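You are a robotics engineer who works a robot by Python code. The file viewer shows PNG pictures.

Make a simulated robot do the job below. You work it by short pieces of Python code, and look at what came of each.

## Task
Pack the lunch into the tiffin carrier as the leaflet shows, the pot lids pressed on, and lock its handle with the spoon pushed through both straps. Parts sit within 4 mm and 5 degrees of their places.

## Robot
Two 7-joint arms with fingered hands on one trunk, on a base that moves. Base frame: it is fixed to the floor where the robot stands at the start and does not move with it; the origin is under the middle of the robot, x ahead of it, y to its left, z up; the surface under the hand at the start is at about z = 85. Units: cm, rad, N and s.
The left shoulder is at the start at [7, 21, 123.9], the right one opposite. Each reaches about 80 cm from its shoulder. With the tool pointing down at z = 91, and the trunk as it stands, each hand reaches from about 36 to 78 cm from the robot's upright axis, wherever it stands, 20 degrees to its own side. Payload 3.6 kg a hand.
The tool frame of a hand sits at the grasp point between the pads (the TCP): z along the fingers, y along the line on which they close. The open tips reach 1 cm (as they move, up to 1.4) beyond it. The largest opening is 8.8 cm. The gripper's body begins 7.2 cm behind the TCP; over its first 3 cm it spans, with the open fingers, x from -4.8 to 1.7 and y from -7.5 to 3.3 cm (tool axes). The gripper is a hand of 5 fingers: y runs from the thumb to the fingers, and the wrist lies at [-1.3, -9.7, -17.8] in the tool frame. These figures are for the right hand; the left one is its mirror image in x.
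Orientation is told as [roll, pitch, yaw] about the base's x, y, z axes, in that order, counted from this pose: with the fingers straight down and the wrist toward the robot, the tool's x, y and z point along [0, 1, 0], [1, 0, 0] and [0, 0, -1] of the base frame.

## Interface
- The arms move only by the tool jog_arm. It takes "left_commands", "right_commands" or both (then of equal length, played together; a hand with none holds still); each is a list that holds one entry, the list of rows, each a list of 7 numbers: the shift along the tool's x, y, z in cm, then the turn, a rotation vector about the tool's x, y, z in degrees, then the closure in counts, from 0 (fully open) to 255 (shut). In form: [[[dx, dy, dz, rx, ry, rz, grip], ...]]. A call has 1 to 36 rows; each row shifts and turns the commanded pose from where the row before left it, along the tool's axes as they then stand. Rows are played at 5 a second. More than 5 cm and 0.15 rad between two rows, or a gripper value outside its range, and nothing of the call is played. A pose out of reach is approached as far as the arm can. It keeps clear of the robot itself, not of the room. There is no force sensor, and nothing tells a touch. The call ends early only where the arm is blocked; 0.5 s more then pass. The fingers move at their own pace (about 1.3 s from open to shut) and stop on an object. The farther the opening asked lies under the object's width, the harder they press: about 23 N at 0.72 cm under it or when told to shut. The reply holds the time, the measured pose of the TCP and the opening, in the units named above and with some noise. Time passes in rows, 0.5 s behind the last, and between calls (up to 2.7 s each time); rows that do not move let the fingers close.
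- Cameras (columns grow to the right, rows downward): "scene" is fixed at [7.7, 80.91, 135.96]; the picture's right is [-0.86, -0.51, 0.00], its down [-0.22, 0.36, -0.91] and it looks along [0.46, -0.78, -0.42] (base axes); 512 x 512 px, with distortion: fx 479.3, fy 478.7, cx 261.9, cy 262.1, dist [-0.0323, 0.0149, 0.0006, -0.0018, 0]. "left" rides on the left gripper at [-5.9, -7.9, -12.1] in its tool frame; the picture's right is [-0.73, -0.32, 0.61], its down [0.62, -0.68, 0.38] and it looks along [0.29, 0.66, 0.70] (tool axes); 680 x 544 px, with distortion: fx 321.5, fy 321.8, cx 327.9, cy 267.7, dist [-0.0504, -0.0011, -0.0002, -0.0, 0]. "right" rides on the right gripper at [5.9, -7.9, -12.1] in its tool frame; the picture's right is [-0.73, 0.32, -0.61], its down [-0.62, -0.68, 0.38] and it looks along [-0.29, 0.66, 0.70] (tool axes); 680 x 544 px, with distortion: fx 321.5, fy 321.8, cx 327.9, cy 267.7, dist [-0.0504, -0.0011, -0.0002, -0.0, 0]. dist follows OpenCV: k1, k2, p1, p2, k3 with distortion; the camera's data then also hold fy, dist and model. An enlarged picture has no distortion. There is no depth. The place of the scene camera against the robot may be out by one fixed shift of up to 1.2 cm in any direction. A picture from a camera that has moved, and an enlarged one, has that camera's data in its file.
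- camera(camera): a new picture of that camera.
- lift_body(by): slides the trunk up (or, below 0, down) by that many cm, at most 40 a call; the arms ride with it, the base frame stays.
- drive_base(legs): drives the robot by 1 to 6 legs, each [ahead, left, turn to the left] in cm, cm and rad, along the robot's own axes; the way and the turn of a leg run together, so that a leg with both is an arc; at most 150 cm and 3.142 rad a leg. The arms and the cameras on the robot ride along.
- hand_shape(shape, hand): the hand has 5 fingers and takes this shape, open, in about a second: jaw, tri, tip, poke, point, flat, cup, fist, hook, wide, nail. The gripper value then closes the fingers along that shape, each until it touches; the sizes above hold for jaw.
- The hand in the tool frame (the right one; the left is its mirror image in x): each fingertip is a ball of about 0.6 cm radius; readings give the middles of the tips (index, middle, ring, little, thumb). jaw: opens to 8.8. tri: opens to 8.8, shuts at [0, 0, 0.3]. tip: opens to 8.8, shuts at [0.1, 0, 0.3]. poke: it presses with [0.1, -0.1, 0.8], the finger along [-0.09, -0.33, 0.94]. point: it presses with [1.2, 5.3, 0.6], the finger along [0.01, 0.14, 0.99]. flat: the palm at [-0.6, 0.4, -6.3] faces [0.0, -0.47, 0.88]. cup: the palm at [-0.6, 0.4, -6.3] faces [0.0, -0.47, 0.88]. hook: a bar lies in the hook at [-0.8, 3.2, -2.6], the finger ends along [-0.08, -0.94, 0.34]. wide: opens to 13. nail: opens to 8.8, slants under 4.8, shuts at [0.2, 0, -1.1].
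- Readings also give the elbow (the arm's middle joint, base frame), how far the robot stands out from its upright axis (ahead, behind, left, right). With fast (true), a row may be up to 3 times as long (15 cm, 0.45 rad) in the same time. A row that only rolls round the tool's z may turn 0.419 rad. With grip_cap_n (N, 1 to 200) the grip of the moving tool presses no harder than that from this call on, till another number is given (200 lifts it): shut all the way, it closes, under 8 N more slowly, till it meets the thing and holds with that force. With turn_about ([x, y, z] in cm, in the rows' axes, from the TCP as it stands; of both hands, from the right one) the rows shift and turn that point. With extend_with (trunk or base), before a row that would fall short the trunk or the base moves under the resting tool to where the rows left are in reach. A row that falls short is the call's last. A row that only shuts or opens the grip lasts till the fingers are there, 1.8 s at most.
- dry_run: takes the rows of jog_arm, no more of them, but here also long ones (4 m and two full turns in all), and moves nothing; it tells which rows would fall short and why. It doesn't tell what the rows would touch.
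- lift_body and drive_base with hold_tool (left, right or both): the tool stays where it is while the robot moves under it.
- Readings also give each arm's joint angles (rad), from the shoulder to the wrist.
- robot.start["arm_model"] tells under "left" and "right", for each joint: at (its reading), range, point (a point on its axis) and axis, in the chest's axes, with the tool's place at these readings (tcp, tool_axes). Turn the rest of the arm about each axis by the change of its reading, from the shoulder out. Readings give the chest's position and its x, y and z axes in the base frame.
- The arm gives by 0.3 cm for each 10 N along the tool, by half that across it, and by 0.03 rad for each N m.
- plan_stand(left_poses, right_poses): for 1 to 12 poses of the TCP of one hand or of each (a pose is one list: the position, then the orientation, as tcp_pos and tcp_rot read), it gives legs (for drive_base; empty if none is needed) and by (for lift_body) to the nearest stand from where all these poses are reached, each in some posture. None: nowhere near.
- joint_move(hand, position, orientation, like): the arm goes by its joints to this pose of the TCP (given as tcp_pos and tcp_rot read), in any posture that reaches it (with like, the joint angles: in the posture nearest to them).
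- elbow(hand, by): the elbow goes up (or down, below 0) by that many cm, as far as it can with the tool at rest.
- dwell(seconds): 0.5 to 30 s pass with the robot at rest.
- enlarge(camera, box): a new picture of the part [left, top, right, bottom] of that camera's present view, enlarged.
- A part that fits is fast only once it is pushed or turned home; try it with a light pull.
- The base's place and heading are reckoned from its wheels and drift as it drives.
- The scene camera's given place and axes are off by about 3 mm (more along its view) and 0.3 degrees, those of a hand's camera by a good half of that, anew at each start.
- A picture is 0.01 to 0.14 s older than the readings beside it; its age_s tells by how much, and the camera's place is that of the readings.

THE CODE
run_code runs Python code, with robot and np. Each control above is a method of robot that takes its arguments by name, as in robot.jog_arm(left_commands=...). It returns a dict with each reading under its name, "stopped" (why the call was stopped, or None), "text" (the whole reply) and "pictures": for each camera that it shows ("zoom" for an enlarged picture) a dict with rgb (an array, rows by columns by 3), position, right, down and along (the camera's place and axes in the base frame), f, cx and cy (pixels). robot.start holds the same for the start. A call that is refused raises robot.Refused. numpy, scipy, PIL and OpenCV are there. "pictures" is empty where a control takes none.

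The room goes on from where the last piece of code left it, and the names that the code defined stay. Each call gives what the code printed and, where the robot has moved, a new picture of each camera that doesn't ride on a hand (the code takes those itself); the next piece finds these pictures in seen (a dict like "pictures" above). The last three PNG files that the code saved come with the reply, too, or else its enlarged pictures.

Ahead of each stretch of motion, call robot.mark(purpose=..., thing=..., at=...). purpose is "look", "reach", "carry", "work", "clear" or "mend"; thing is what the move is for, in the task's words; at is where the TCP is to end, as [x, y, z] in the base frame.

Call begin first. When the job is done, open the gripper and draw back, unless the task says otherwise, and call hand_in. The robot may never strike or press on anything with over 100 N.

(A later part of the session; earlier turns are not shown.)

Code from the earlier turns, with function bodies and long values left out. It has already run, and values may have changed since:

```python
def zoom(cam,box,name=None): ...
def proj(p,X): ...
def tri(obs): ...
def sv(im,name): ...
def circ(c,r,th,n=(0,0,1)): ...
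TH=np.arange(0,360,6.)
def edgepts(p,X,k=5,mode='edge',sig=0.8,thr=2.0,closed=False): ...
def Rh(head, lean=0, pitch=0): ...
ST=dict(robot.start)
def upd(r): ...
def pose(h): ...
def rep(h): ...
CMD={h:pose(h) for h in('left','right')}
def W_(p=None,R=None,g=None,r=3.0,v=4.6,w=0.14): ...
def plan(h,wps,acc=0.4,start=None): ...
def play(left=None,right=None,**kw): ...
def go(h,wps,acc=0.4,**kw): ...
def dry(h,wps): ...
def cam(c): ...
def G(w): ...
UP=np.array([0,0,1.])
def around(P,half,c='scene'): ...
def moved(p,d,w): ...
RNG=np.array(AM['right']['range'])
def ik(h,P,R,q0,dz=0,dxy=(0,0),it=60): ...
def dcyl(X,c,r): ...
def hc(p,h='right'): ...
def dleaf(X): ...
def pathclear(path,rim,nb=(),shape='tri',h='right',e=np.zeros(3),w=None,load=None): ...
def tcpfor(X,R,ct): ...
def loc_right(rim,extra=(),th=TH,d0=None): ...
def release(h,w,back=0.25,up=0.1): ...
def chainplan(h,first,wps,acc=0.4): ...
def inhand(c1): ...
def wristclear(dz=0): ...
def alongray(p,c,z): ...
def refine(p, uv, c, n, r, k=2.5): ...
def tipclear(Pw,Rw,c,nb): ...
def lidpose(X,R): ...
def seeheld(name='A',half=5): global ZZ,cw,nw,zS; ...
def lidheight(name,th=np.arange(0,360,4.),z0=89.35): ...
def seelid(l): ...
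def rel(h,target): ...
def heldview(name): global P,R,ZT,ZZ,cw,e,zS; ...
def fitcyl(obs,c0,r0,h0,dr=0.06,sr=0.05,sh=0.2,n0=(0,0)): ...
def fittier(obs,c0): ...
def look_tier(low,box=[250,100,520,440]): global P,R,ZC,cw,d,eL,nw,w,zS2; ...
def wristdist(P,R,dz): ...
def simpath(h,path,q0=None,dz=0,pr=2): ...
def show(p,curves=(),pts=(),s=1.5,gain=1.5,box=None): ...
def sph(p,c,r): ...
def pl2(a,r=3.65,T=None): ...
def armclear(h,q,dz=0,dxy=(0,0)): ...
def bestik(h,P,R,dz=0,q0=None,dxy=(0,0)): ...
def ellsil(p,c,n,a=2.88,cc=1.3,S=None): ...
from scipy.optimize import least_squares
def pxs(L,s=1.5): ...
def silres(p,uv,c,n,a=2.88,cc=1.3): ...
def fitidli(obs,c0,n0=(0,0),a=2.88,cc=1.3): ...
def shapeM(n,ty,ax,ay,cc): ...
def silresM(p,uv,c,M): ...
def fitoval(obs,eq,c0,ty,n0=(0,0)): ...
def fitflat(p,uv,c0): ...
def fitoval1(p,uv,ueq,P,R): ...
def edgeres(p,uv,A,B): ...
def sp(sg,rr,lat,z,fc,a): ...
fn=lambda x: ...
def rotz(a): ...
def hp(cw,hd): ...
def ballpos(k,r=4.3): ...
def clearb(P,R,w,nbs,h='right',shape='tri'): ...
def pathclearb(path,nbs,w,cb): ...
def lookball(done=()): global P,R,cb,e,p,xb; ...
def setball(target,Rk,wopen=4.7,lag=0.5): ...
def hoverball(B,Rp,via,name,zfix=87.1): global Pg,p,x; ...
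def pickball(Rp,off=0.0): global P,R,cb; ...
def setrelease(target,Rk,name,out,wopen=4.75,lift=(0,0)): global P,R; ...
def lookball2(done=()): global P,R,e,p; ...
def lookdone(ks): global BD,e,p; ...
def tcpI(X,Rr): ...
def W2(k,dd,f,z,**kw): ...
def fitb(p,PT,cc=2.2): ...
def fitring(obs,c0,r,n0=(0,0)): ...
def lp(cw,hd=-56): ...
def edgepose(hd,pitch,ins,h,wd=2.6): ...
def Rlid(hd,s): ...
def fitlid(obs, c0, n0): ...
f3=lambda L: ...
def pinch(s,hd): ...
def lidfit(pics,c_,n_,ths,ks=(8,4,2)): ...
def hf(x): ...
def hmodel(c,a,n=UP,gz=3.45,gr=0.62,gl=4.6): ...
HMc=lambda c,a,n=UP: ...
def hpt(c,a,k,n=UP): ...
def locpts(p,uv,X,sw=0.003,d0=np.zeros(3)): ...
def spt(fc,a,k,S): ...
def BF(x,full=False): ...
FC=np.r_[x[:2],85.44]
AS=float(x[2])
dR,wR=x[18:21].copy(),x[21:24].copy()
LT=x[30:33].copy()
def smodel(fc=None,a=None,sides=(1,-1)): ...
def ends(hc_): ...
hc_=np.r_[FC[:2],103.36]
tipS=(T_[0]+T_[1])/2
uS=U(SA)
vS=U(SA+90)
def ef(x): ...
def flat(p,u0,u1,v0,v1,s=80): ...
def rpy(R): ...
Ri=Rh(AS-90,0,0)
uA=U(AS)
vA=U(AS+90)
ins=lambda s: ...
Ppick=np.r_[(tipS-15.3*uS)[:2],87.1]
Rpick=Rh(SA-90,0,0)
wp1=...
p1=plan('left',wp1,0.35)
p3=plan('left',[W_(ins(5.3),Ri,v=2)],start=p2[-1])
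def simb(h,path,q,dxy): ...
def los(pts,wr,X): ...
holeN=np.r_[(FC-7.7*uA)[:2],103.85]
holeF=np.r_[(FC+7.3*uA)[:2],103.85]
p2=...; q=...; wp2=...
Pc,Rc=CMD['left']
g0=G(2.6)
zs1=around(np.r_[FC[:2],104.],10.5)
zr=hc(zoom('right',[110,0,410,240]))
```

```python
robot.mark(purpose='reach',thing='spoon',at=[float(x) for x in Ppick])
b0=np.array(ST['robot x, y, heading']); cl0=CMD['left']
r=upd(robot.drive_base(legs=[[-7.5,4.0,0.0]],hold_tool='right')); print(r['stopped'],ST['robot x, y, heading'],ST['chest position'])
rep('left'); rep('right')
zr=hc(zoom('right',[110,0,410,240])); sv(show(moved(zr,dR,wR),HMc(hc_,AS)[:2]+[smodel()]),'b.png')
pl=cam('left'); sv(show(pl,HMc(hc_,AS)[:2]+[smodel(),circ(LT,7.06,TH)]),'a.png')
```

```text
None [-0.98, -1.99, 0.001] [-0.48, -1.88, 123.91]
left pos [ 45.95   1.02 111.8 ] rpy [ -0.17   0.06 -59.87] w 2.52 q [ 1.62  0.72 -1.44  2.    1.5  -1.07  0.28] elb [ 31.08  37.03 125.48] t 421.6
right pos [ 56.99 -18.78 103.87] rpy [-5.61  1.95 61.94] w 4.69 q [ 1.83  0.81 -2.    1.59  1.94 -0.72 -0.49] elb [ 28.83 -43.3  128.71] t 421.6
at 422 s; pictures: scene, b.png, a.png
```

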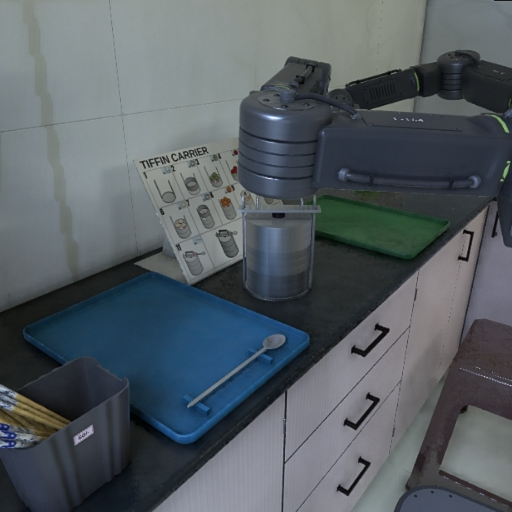

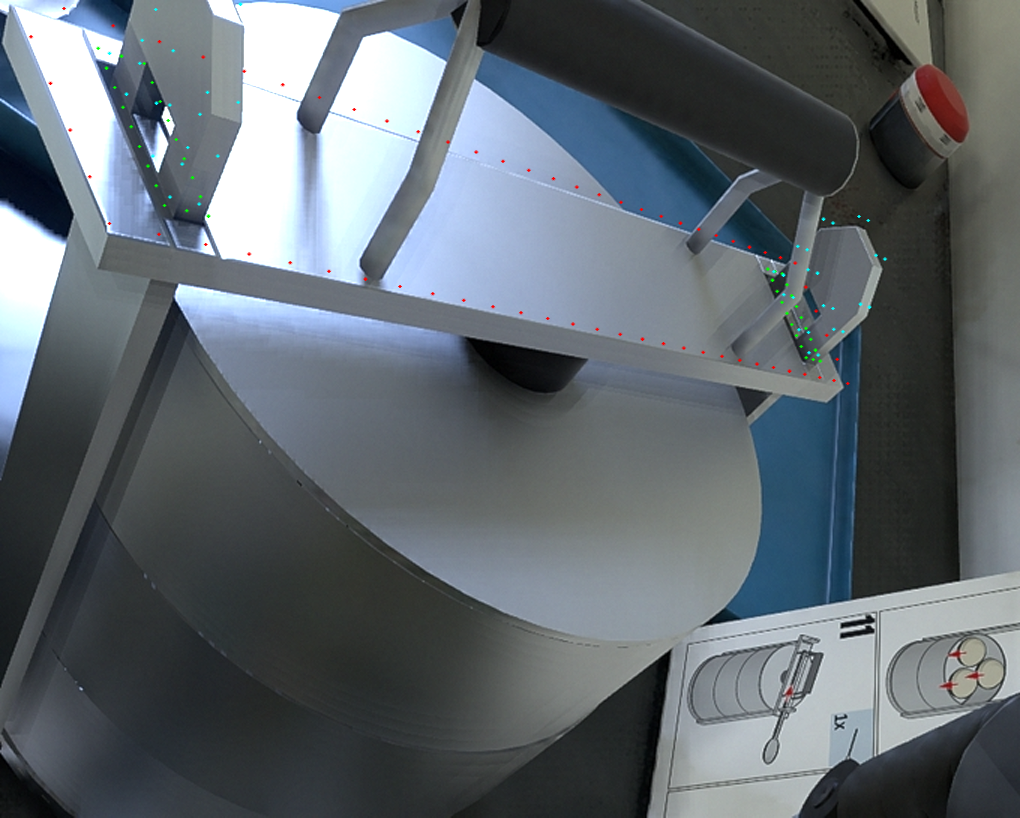

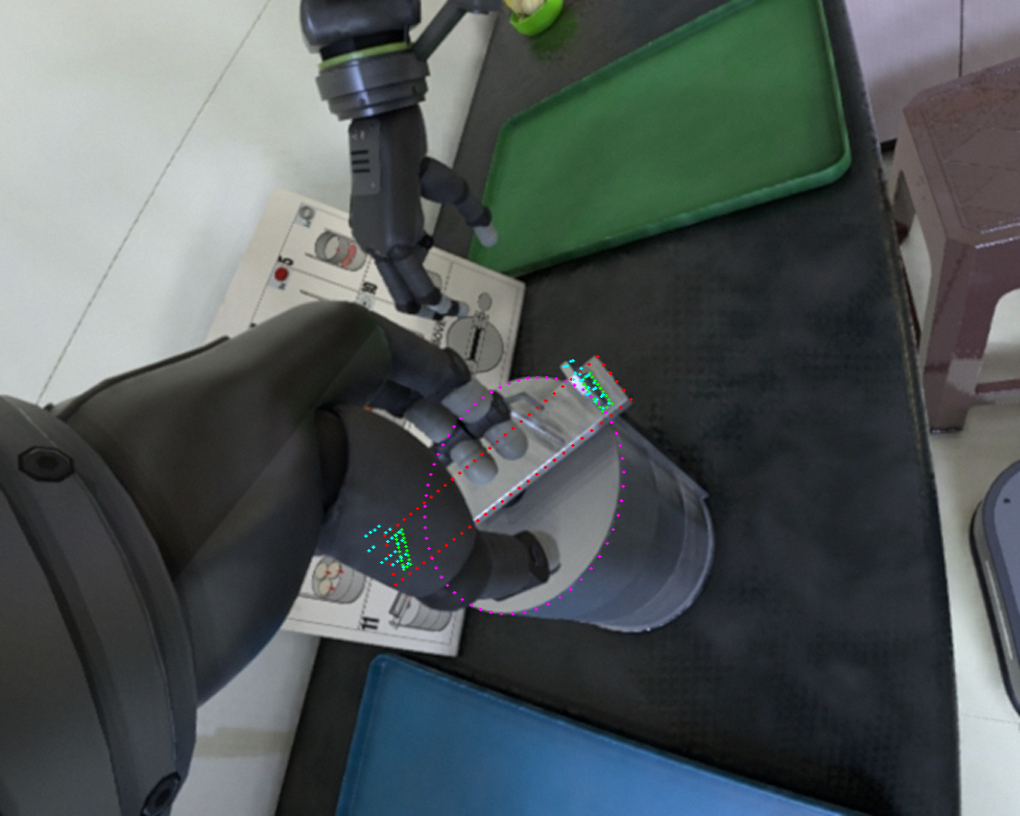

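```python
db=np.array(ST['robot x, y, heading'])-b0
CMD['left']=(cl0[0]+[db[0],db[1]-0.08,0],cl0[1])
GP=np.r_[(tipS-15.3*uS)[:2],86.28]
Ppick=GP+np.array([0.1,-0.48,0.77])
wp1=[W_([44.5,14,105],Rh(-27,0,0),G(2.4),r=8),W_(Ppick+6*UP,Rpick,G(2.2),r=3),W_(Ppick+2.2*UP,Rpick,v=2)]
r_=dry('left',wp1)
if 'every row' in r_['text']:
    go('left',wp1,acc=0.35); print(ST['left_fingertips']); rep('left')
P,R=pose('left'); tp=P+np.array(ST['left_fingertips'])@R.T
def spmodel(tip,u,n=UP,st=0.7):
    u=np.array(u,float); u/=np.linalg.norm(u); n=np.array(n,float); n=n-u*(n@u); n/=np.linalg.norm(n); v=np.cross(n,u)
    L=[(0,.13),(0,-.13)]+[(-a,s*.35) for a in np.r_[np.arange(0.72,18.9,st)] for s in(1,-1)]
    th=np.radians(np.arange(0,360,10))
    return [np.array([tip+u*a+v*b for a,b in L]),tip+u*(-21.42+2.58*np.cos(th))[:,None]+v*(1.71*np.sin(th))[:,None]]
zl=zoom('left',[200,200,630,544]); sv(show(zl,spmodel(tipS,uS),gain=1.3),'a.png')
zz=around(GP+1.2*UP,6); sv(show(zz,spmodel(tipS,uS)+[tp[[0,1,4]]],s=2),'b.png')
```

```text
12 x 1 every row is in reach
left fingertips at the last pose, as now bent (base frame): [[44.5, 23.8, 88.9], [44.6, 25.3, 88.9], [42.4, 26.9, 93.8], [42.5, 27.9, 94.4], [40.8, 25.0, 88.9]]
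left 12 rows; meas [42.85 24.81 89.23] err [ 0.1  -0.04 -0.02] rot err [-0.16  0.08 -0.05] w 2.28 t 424.4
[[-0.74, 1.64, 0.32], [0.8, 1.7, 0.33], [2.03, -0.54, -4.62], [3.07, -0.63, -5.19], [-0.06, -1.84, 0.27]]
left pos [42.85 24.81 89.23] rpy [-0.17  0.06 -6.93] w 2.28 q [ 1.1   1.3  -1.67  2.18  0.49 -0.85  1.2 ] elb [ 15.91  48.14 118.57] t 424.4
at 424 s; pictures: scene, a.png, b.png
```

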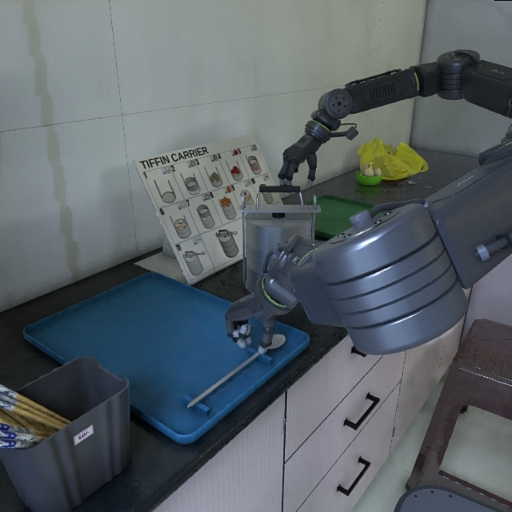

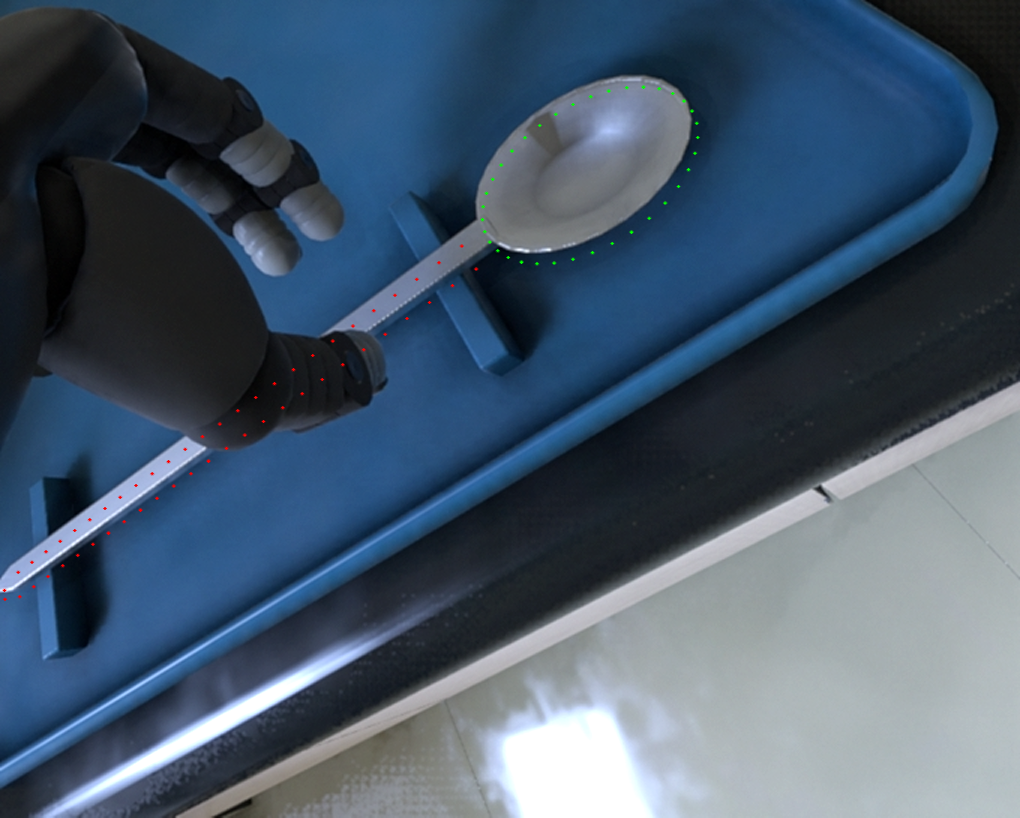

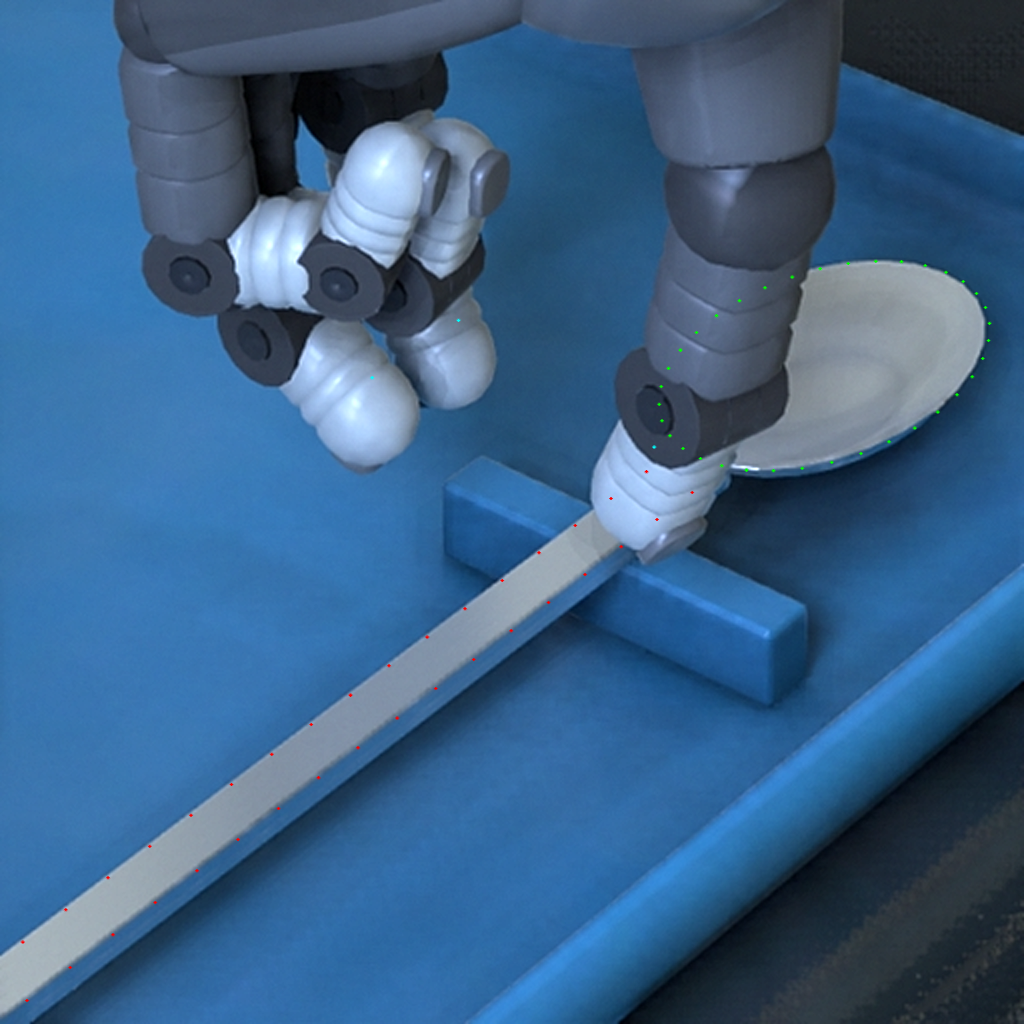

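```python
def curve_res(p,uv,X):
    u=proj(p,X); a=u[:-1]; b=u[1:]; mid=(a+b)/2; o=[]
    for q in uv:
        i=np.argmin(np.linalg.norm(mid-q,axis=1)); t=(b[i]-a[i])/(np.linalg.norm(b[i]-a[i])+1e-12); o.append((q-a[i])@np.array([t[1],-t[0]]))
    return np.array(o)
def sframe(u,n=UP):
    u=np.array(u,float); u/=np.linalg.norm(u); n=np.array(n,float); n=n-u*(n@u); n/=np.linalg.norm(n); return u,np.cross(n,u),n
def sbowl(tip,u,n=UP,th=np.arange(0,360.1,2)):
    u,v,n=sframe(u,n); th=np.radians(th); return tip+u*(-21.42+2.58*np.cos(th))[:,None]+v*(1.71*np.sin(th))[:,None]
def sedge(tip,u,side,bot=0,n=UP,a=np.arange(0.8,18.8,0.3)):
    u,v,n=sframe(u,n); return tip-u*a[:,None]+v*0.35*side-n*0.37*bot
zl=zoom('left',[170,200,600,544]); zl2=zoom('left',[290,270,400,400])
xx=np.r_[0.2,0.2,-0.15,0,0,0]
for k in (12,5,3):
    pm=moved(zl,xx[:3],xx[3:]); e1=edgepts(pm,sbowl(tipS,uS,th=np.arange(25,336,6)),k); e2=edgepts(pm,sedge(tipS,uS,-1,a=np.r_[np.arange(2.5,7,.3),np.arange(15,18.5,.3)]),min(k,7))
    f_=least_squares(lambda x:np.r_[curve_res(moved(zl,x[:3],x[3:]),e1,sbowl(tipS,uS)),curve_res(moved(zl,x[:3],x[3:]),e2,sedge(tipS,uS,-1)),x[3:]/0.003,x[:3]/0.5],xx,loss='cauchy'); xx=f_.x
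print(xx[:3],np.degrees(xx[3:]),np.median(abs(f_.fun))); d,w=xx[:3],xx[3:]
zlm=moved(zl,d,w); sv(show(zlm,spmodel(tipS,uS),gain=1.3),'a.png'); z2m=moved(zl2,d,w)
guess=tp[[0,1,4]]+[-0.15,0.4,-0.45]
sv(show(z2m,[sph(z2m,t,0.6) for t in guess],gain=1.8),'b.png'); sv(show(zz,[sph(zz,t,0.6) for t in guess],s=2),'c.png')
```

```text
[-0.15  0.42 -0.17] [-0.07  0.04 -2.3 ] 0.7177183348978776
at 424 s; pictures: a.png, b.png, c.png
```

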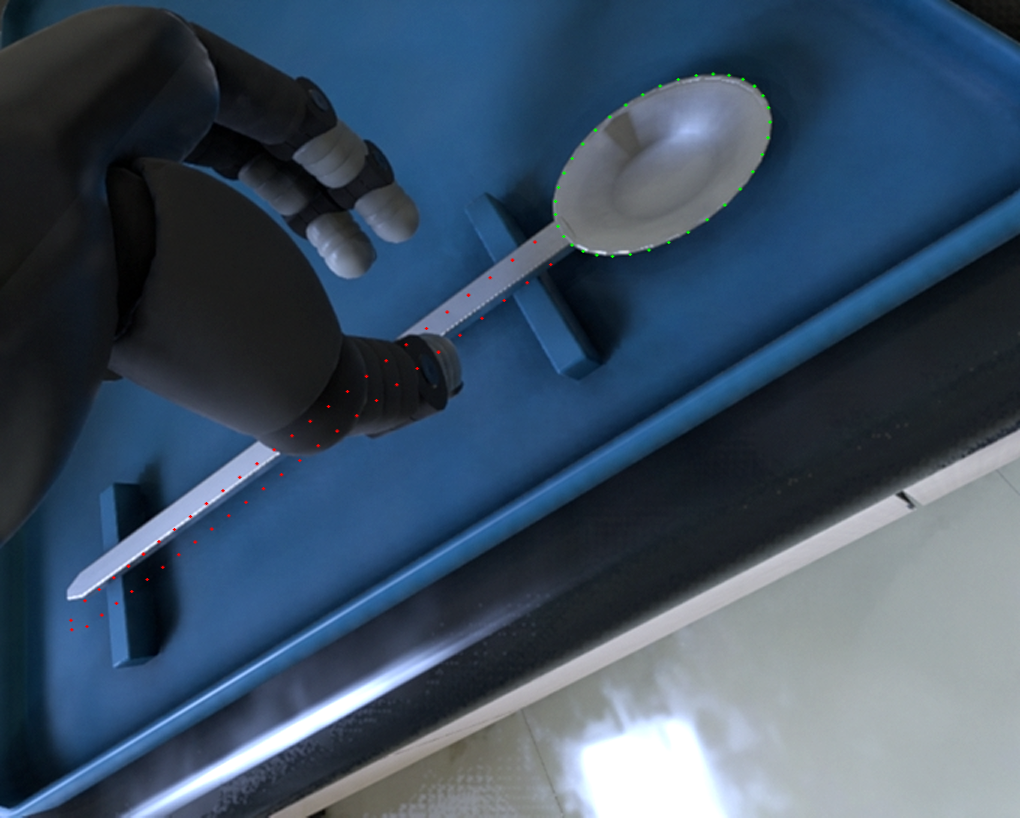

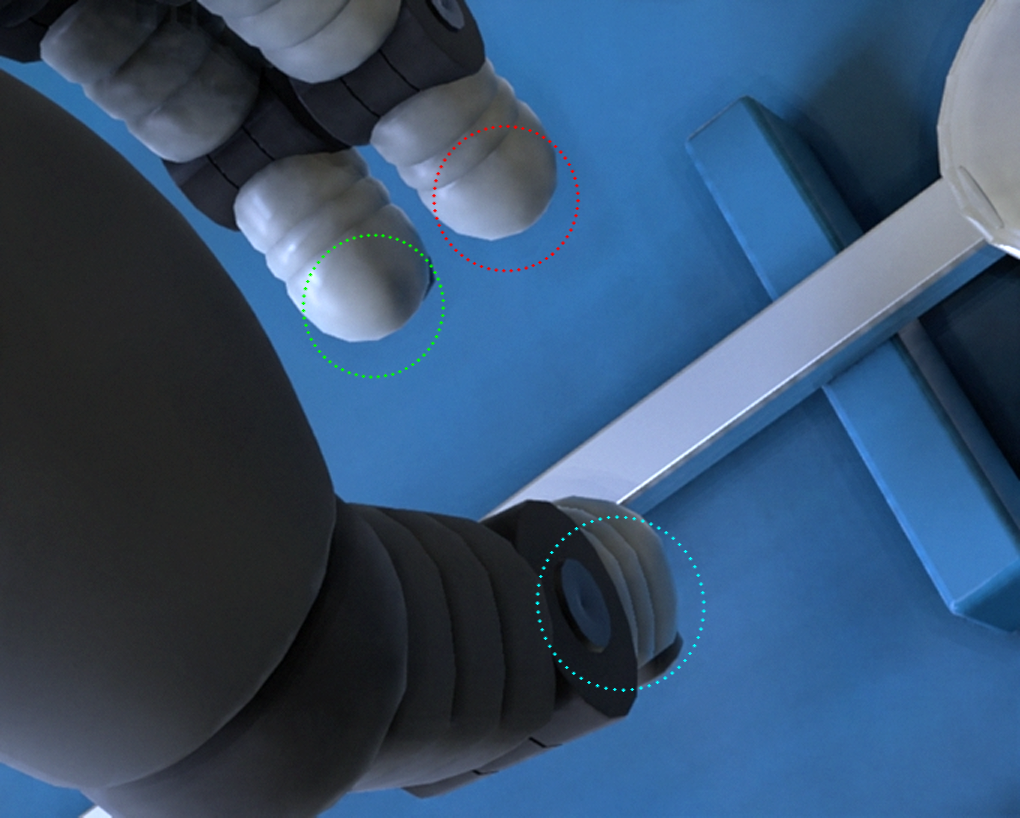

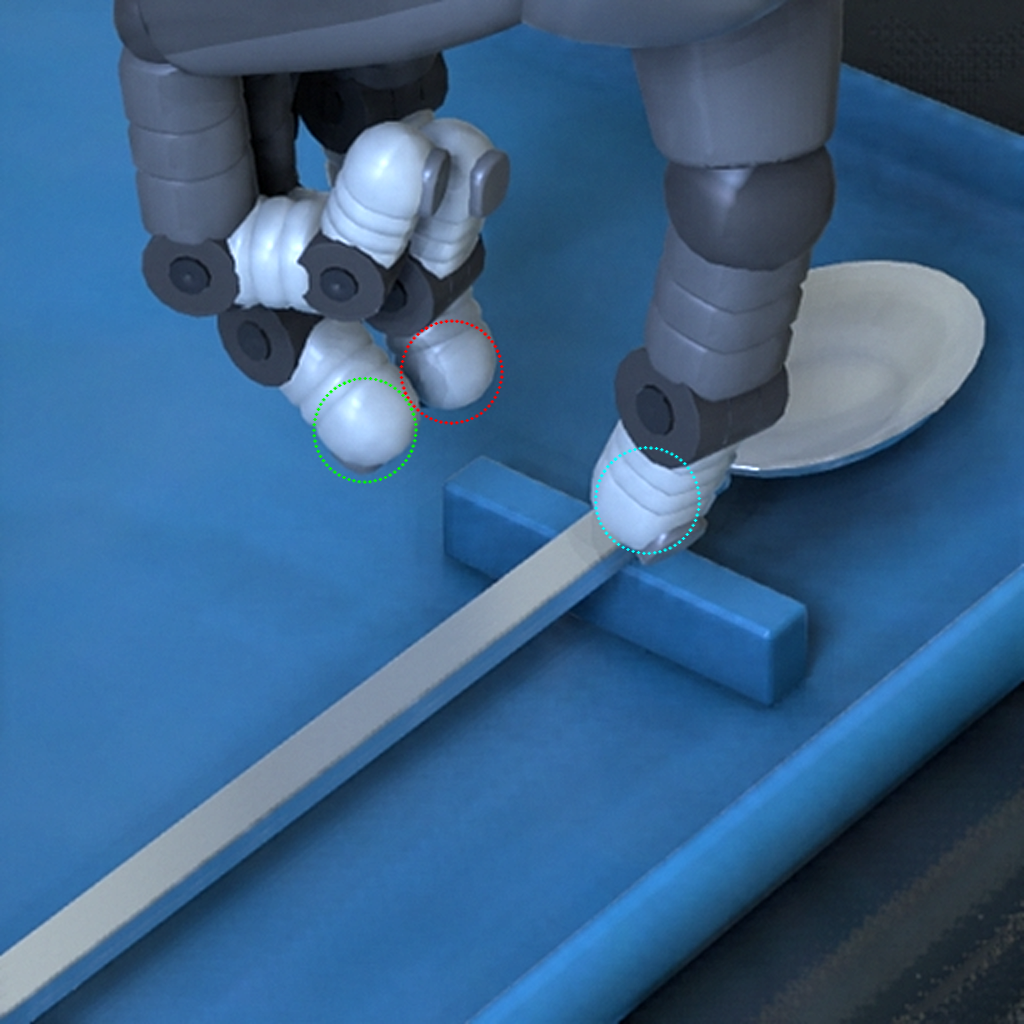

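```python
pts=[((67,590),tipS-0.13*vS),((68,599),tipS+0.13*vS),((80,575),tipS-0.72*uS-0.35*vS),((556,223),tipS-18.87*uS-0.35*vS)]
eu=pxs([(400,336),(480,278),(256,441),(160,514)])
f_=least_squares(lambda x:np.r_[curve_res(moved(zl,x[:3],x[3:]),e1,sbowl(tipS,uS))/1.5,curve_res(moved(zl,x[:3],x[3:]),eu,sedge(tipS,uS,-1))*2,(proj(moved(zl,x[:3],x[3:]),np.array([p[1] for p in pts]))-pxs([p[0] for p in pts])).ravel(),x[3:]/0.003],np.r_[-0.2,0.2,-0.15,0,0,0],loss='soft_l1'); d,w=f_.x[:3],f_.x[3:]
print(d,np.degrees(w),np.median(abs(f_.fun)))
zlm=moved(zl,d,w); sv(show(zlm,spmodel(tipS,uS),gain=1.3),'a.png'); z2m=moved(zl2,d,w)
TP=[]
for t,us,ul in zip(tp[[0,1,4]],pxs([(447,360),(368,416),(642,497)],2),pxs([(490,172),(360,273),(596,580)])):
    X,res=tri([(zz,us),(z2m,ul)]); TP.append(X); print(X,res,'off',X-t,'along %.2f across %.2f z %.2f'%((X-tipS)@uS,(X-tipS)@vS,X[2]))
```

```text
[-0.18  0.08 -0.23] [-0.05  0.01 -0.04] 0.14567031795183746
[44.27 24.28 88.59] [0.03 0.03] off [-0.12  0.4  -0.33] along -16.15 across -1.73 z 88.59
[44.45 25.74 88.6 ] [0.02 0.02] off [-0.18  0.35 -0.3 ] along -14.68 across -1.74 z 88.60
[40.91 25.36 88.51] [0.03 0.03] off [-0.11  0.39 -0.45] along -15.48 across 1.73 z 88.51
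at 424 s; pictures: a.png
```

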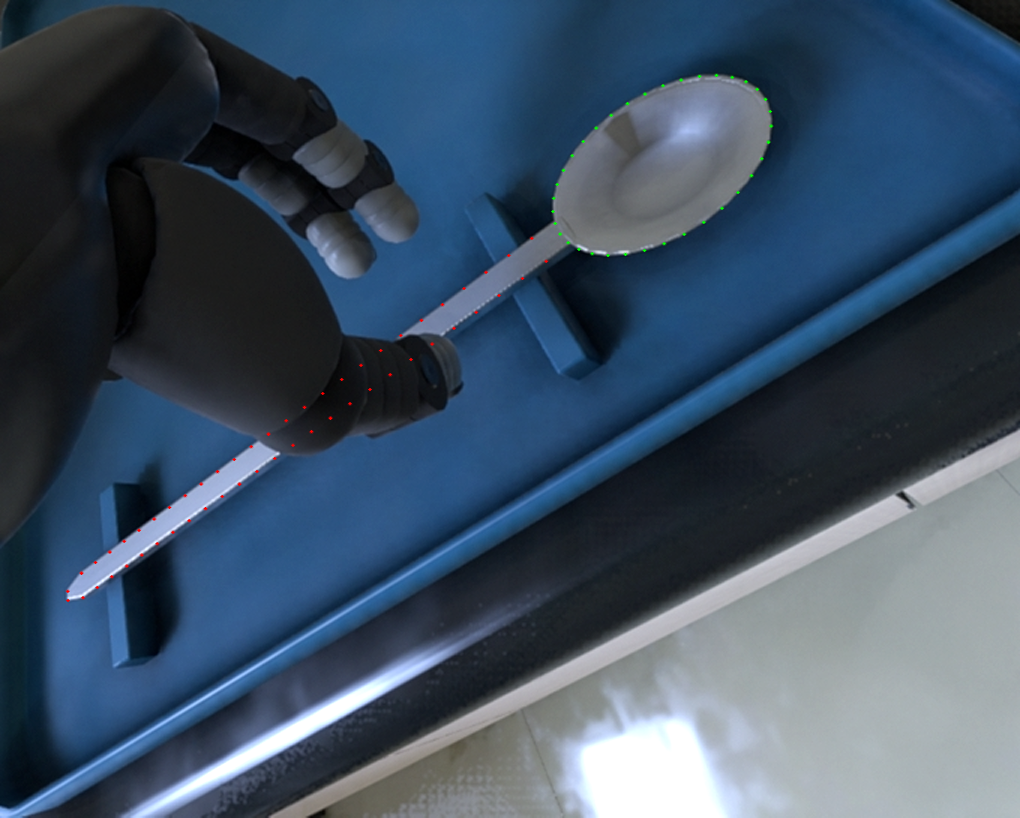

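```python
Pc,Rc=CMD['left']; Pg=Pc+0.12*uS-2.32*UP
path=plan('left',[W_(Pg,Rc,G(1.7),v=1.1)],0.25)
play(left=path+[(Pg,Rc,255)]*2,grip_cap_n=12)
print(ST['left_fingertips'])
zl=zoom('left',[150,200,580,544]); sv(show(moved(zl,d,w),spmodel(tipS,uS),gain=1.3),'a.png'); zz=around(GP+0.5*UP,4); sv(show(zz,spmodel(tipS,uS),s=2),'b.png')
```

```text
left 5 rows; meas [42.82 24.96 86.91] err [ 0.05 -0.01 -0.02] rot err [-0.17  0.02 -0.16] w 0.23 t 426.8
[[-0.78, 0.58, 0.4], [0.73, 0.74, 0.33], [2.17, -0.62, -4.99], [2.99, -0.75, -5.38], [0.05, -0.75, 0.07]]
at 427 s; pictures: scene, a.png, b.png
```

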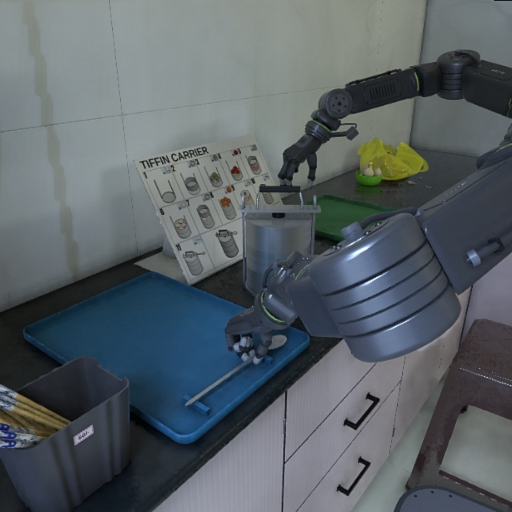

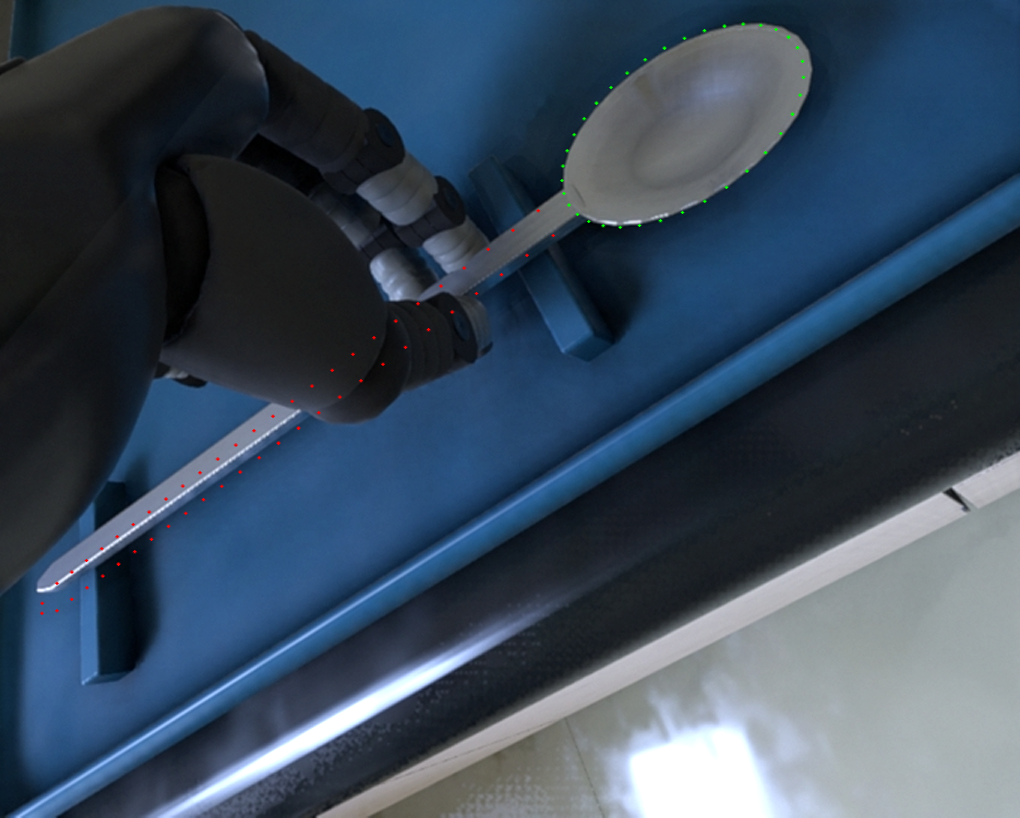

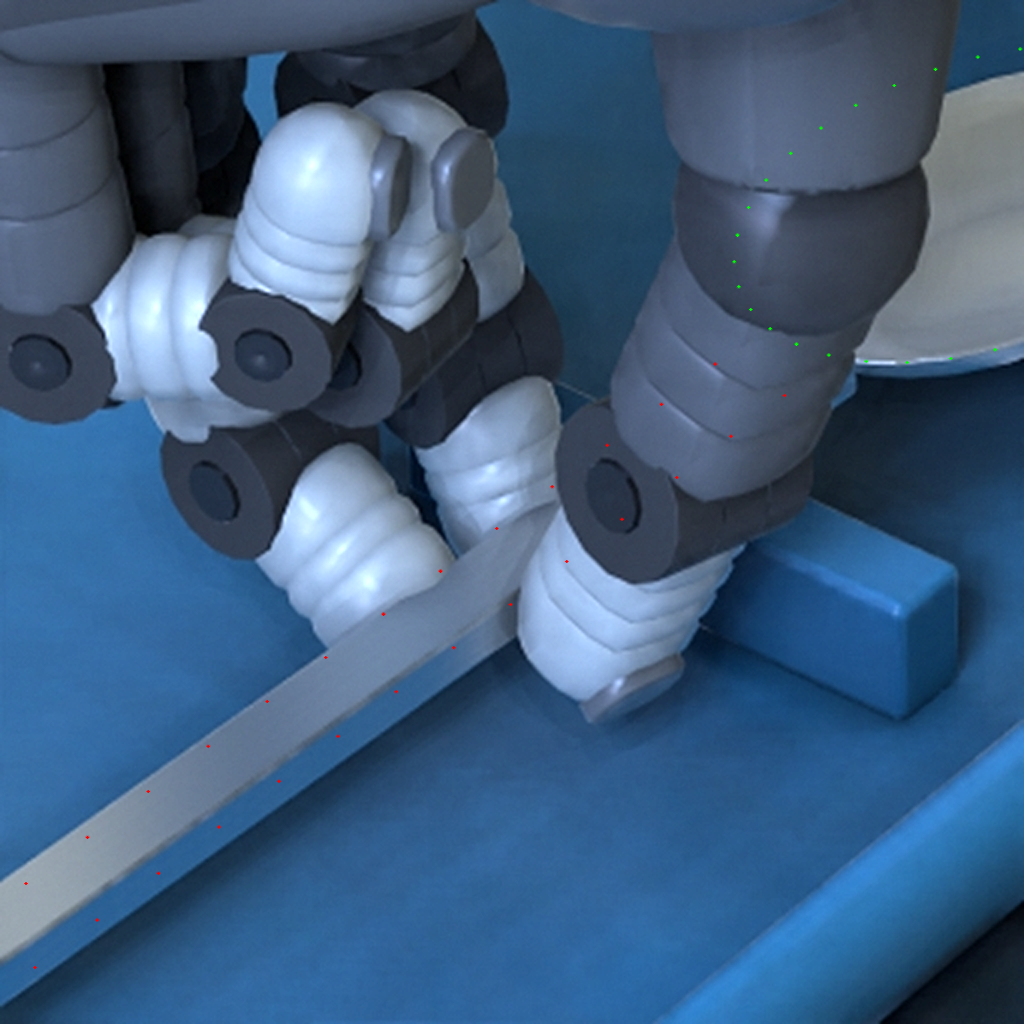

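```python
robot.mark(purpose='carry',thing='spoon',at=[float(x) for x in ins(-8.8)])
go('left',[W_(Pg+3.2*UP,Rc,v=1.3)],acc=0.25); print(ST['left_fingertips'])
zl=zoom('left',[150,200,580,544]); sv(show(moved(zl,d,w),spmodel(tipS+3.2*UP,uS),gain=1.3),'a.png'); zz=around(tipS-11*uS+3.2*UP,13); sv(show(zz,spmodel(tipS+3.2*UP,uS),s=2),'b.png')
```

```text
left 4 rows; meas [42.88 24.98 90.06] err [ 0.11  0.01 -0.07] rot err [-0.17  0.02 -0.16] w 0.29 t 428.1
[[-0.72, 0.6, 0.27], [0.65, 0.57, 0.33], [2.1, -0.46, -5.47], [3.09, -0.56, -5.89], [0.05, -0.97, 0.2]]
at 428 s; pictures: scene, a.png, b.png
```

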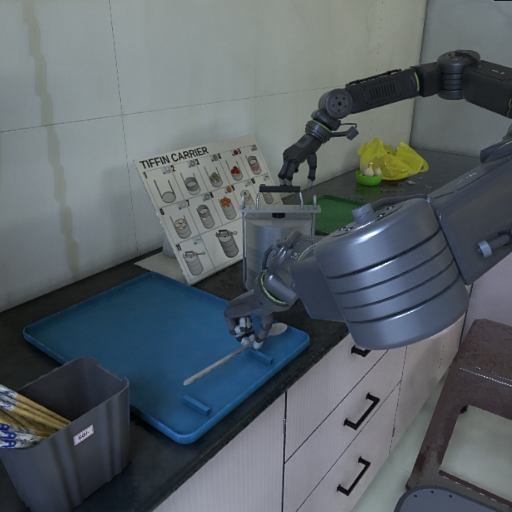

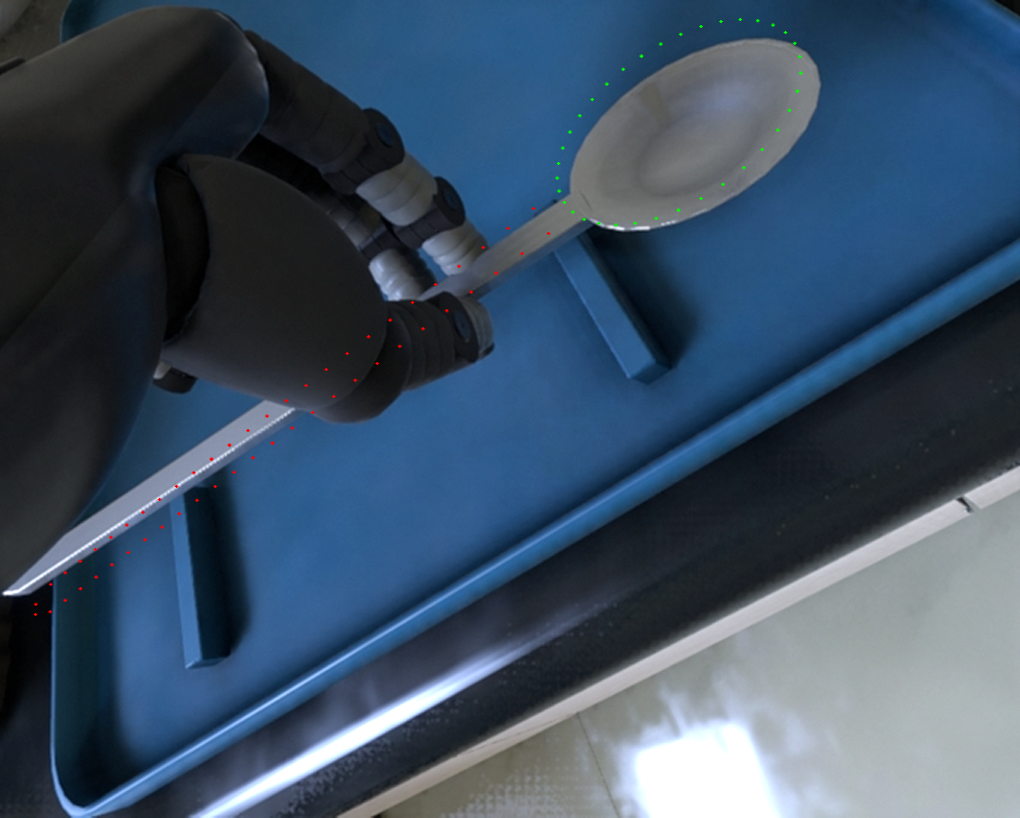

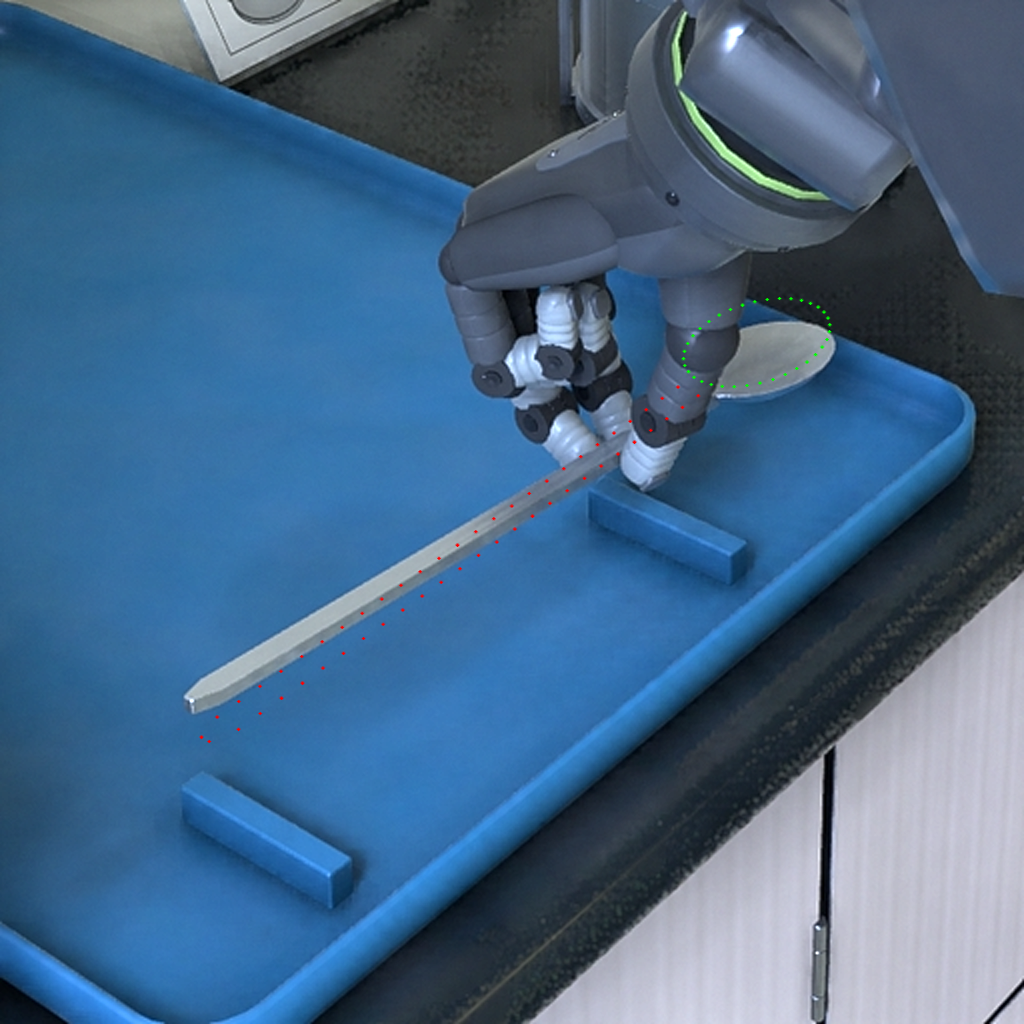

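```python
tp0=tipS+3.9*UP+[0.3,0,0]
za0=around(tp0,3.0); zb0=around(tipS-22*uS+2.8*UP,3.5); zl0=zoom('left',[130,400,270,512])
r=upd(robot.dwell(seconds=2.0)); print(ST['left_fingertips'],ST['left_grip_width'])
za1=around(tp0,3.0); zb1=around(tipS-22*uS+2.8*UP,3.5); zl1=zoom('left',[130,400,270,512])
sv(np.hstack([show(za0,s=1.2),show(za1,s=1.2)]),'a.png'); sv(np.hstack([show(zb0,s=1.2),show(zb1,s=1.2)]),'b.png'); sv(np.hstack([show(zl0,s=0.9),show(zl1,s=0.9)]),'c.png')
```

```text
[[-0.72, 0.6, 0.27], [0.63, 0.6, 0.32], [2.03, -0.44, -5.56], [3.09, -0.56, -5.89], [0.05, -0.97, 0.2]] 0.27
at 430 s; pictures: scene, a.png, b.png, c.png
```

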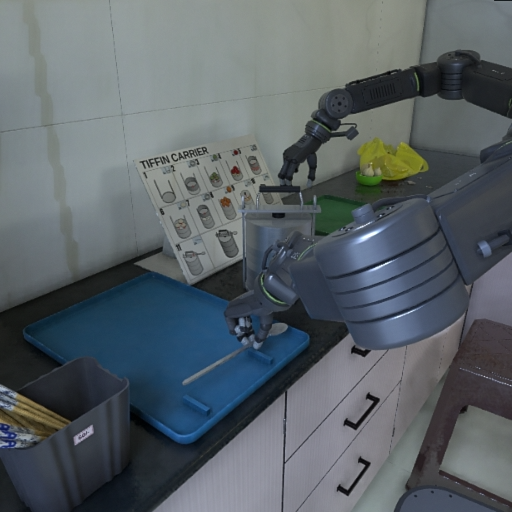

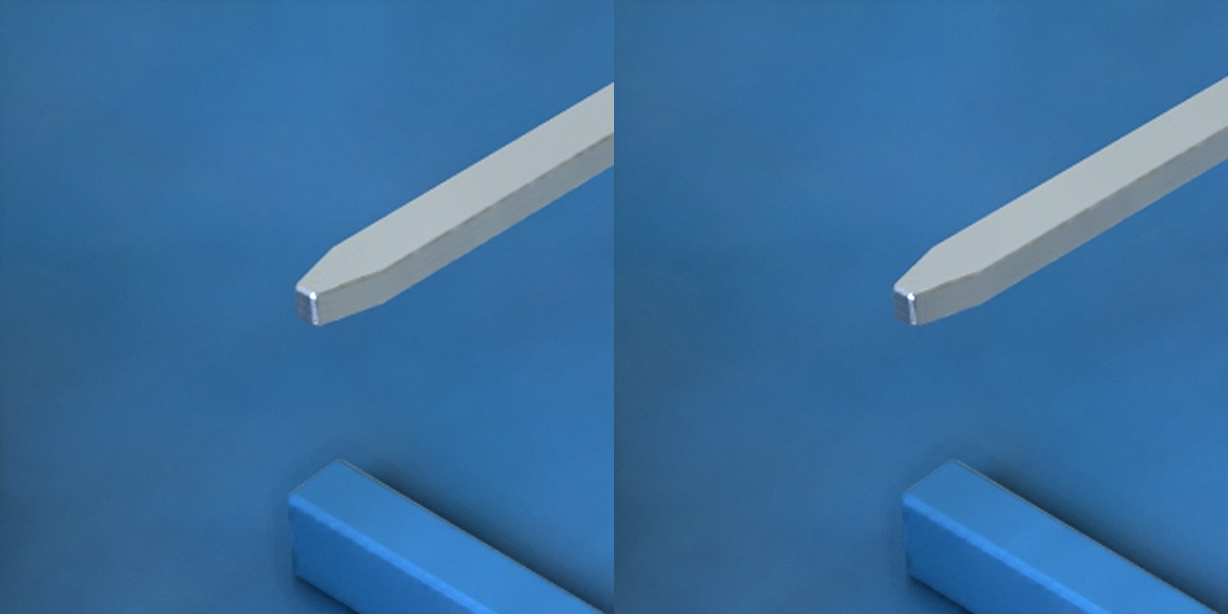

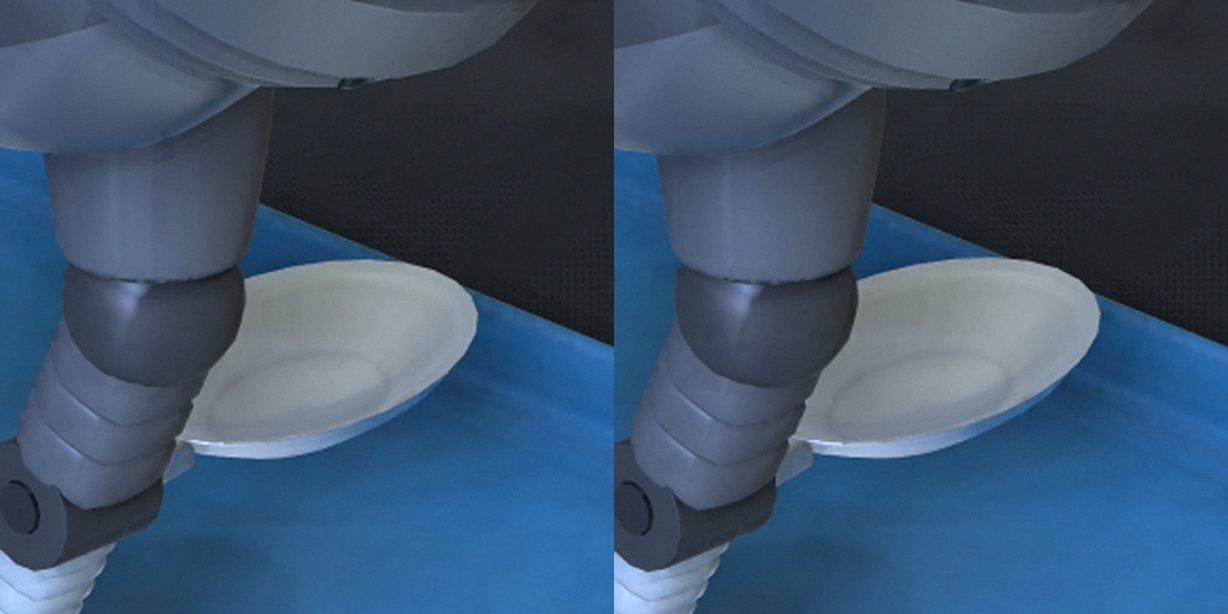

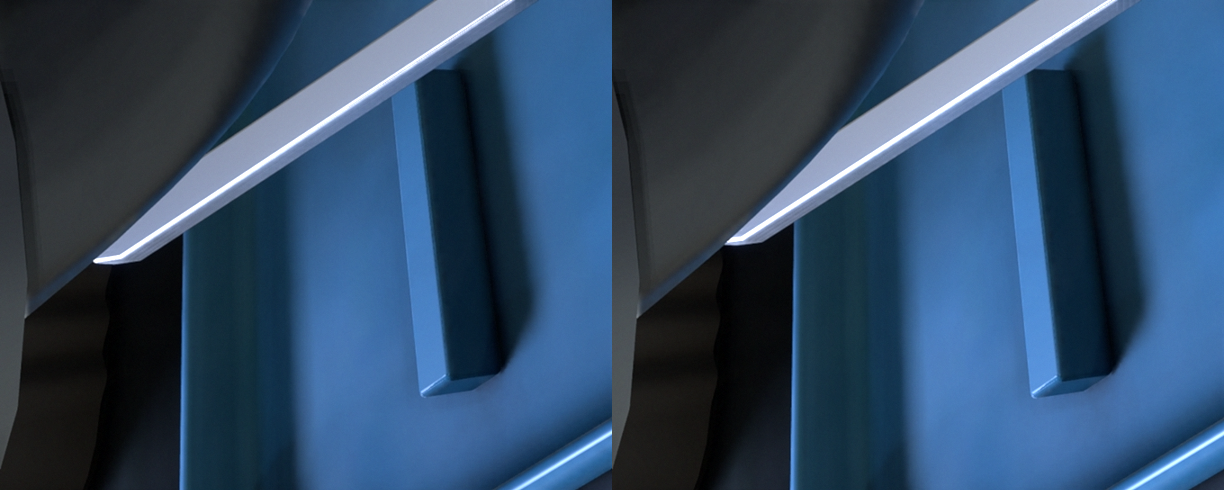

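```python
zl=zoom('left',[130,190,580,544]); sv(show(zl,gain=1.3),'a.png'); sv(show(za1,s=2),'b.png'); sv(show(zb1,s=2),'c.png'); print(zl['rgb'].shape)
```

```text
(545, 680, 3)
at 430 s; pictures: a.png, b.png, c.png
```

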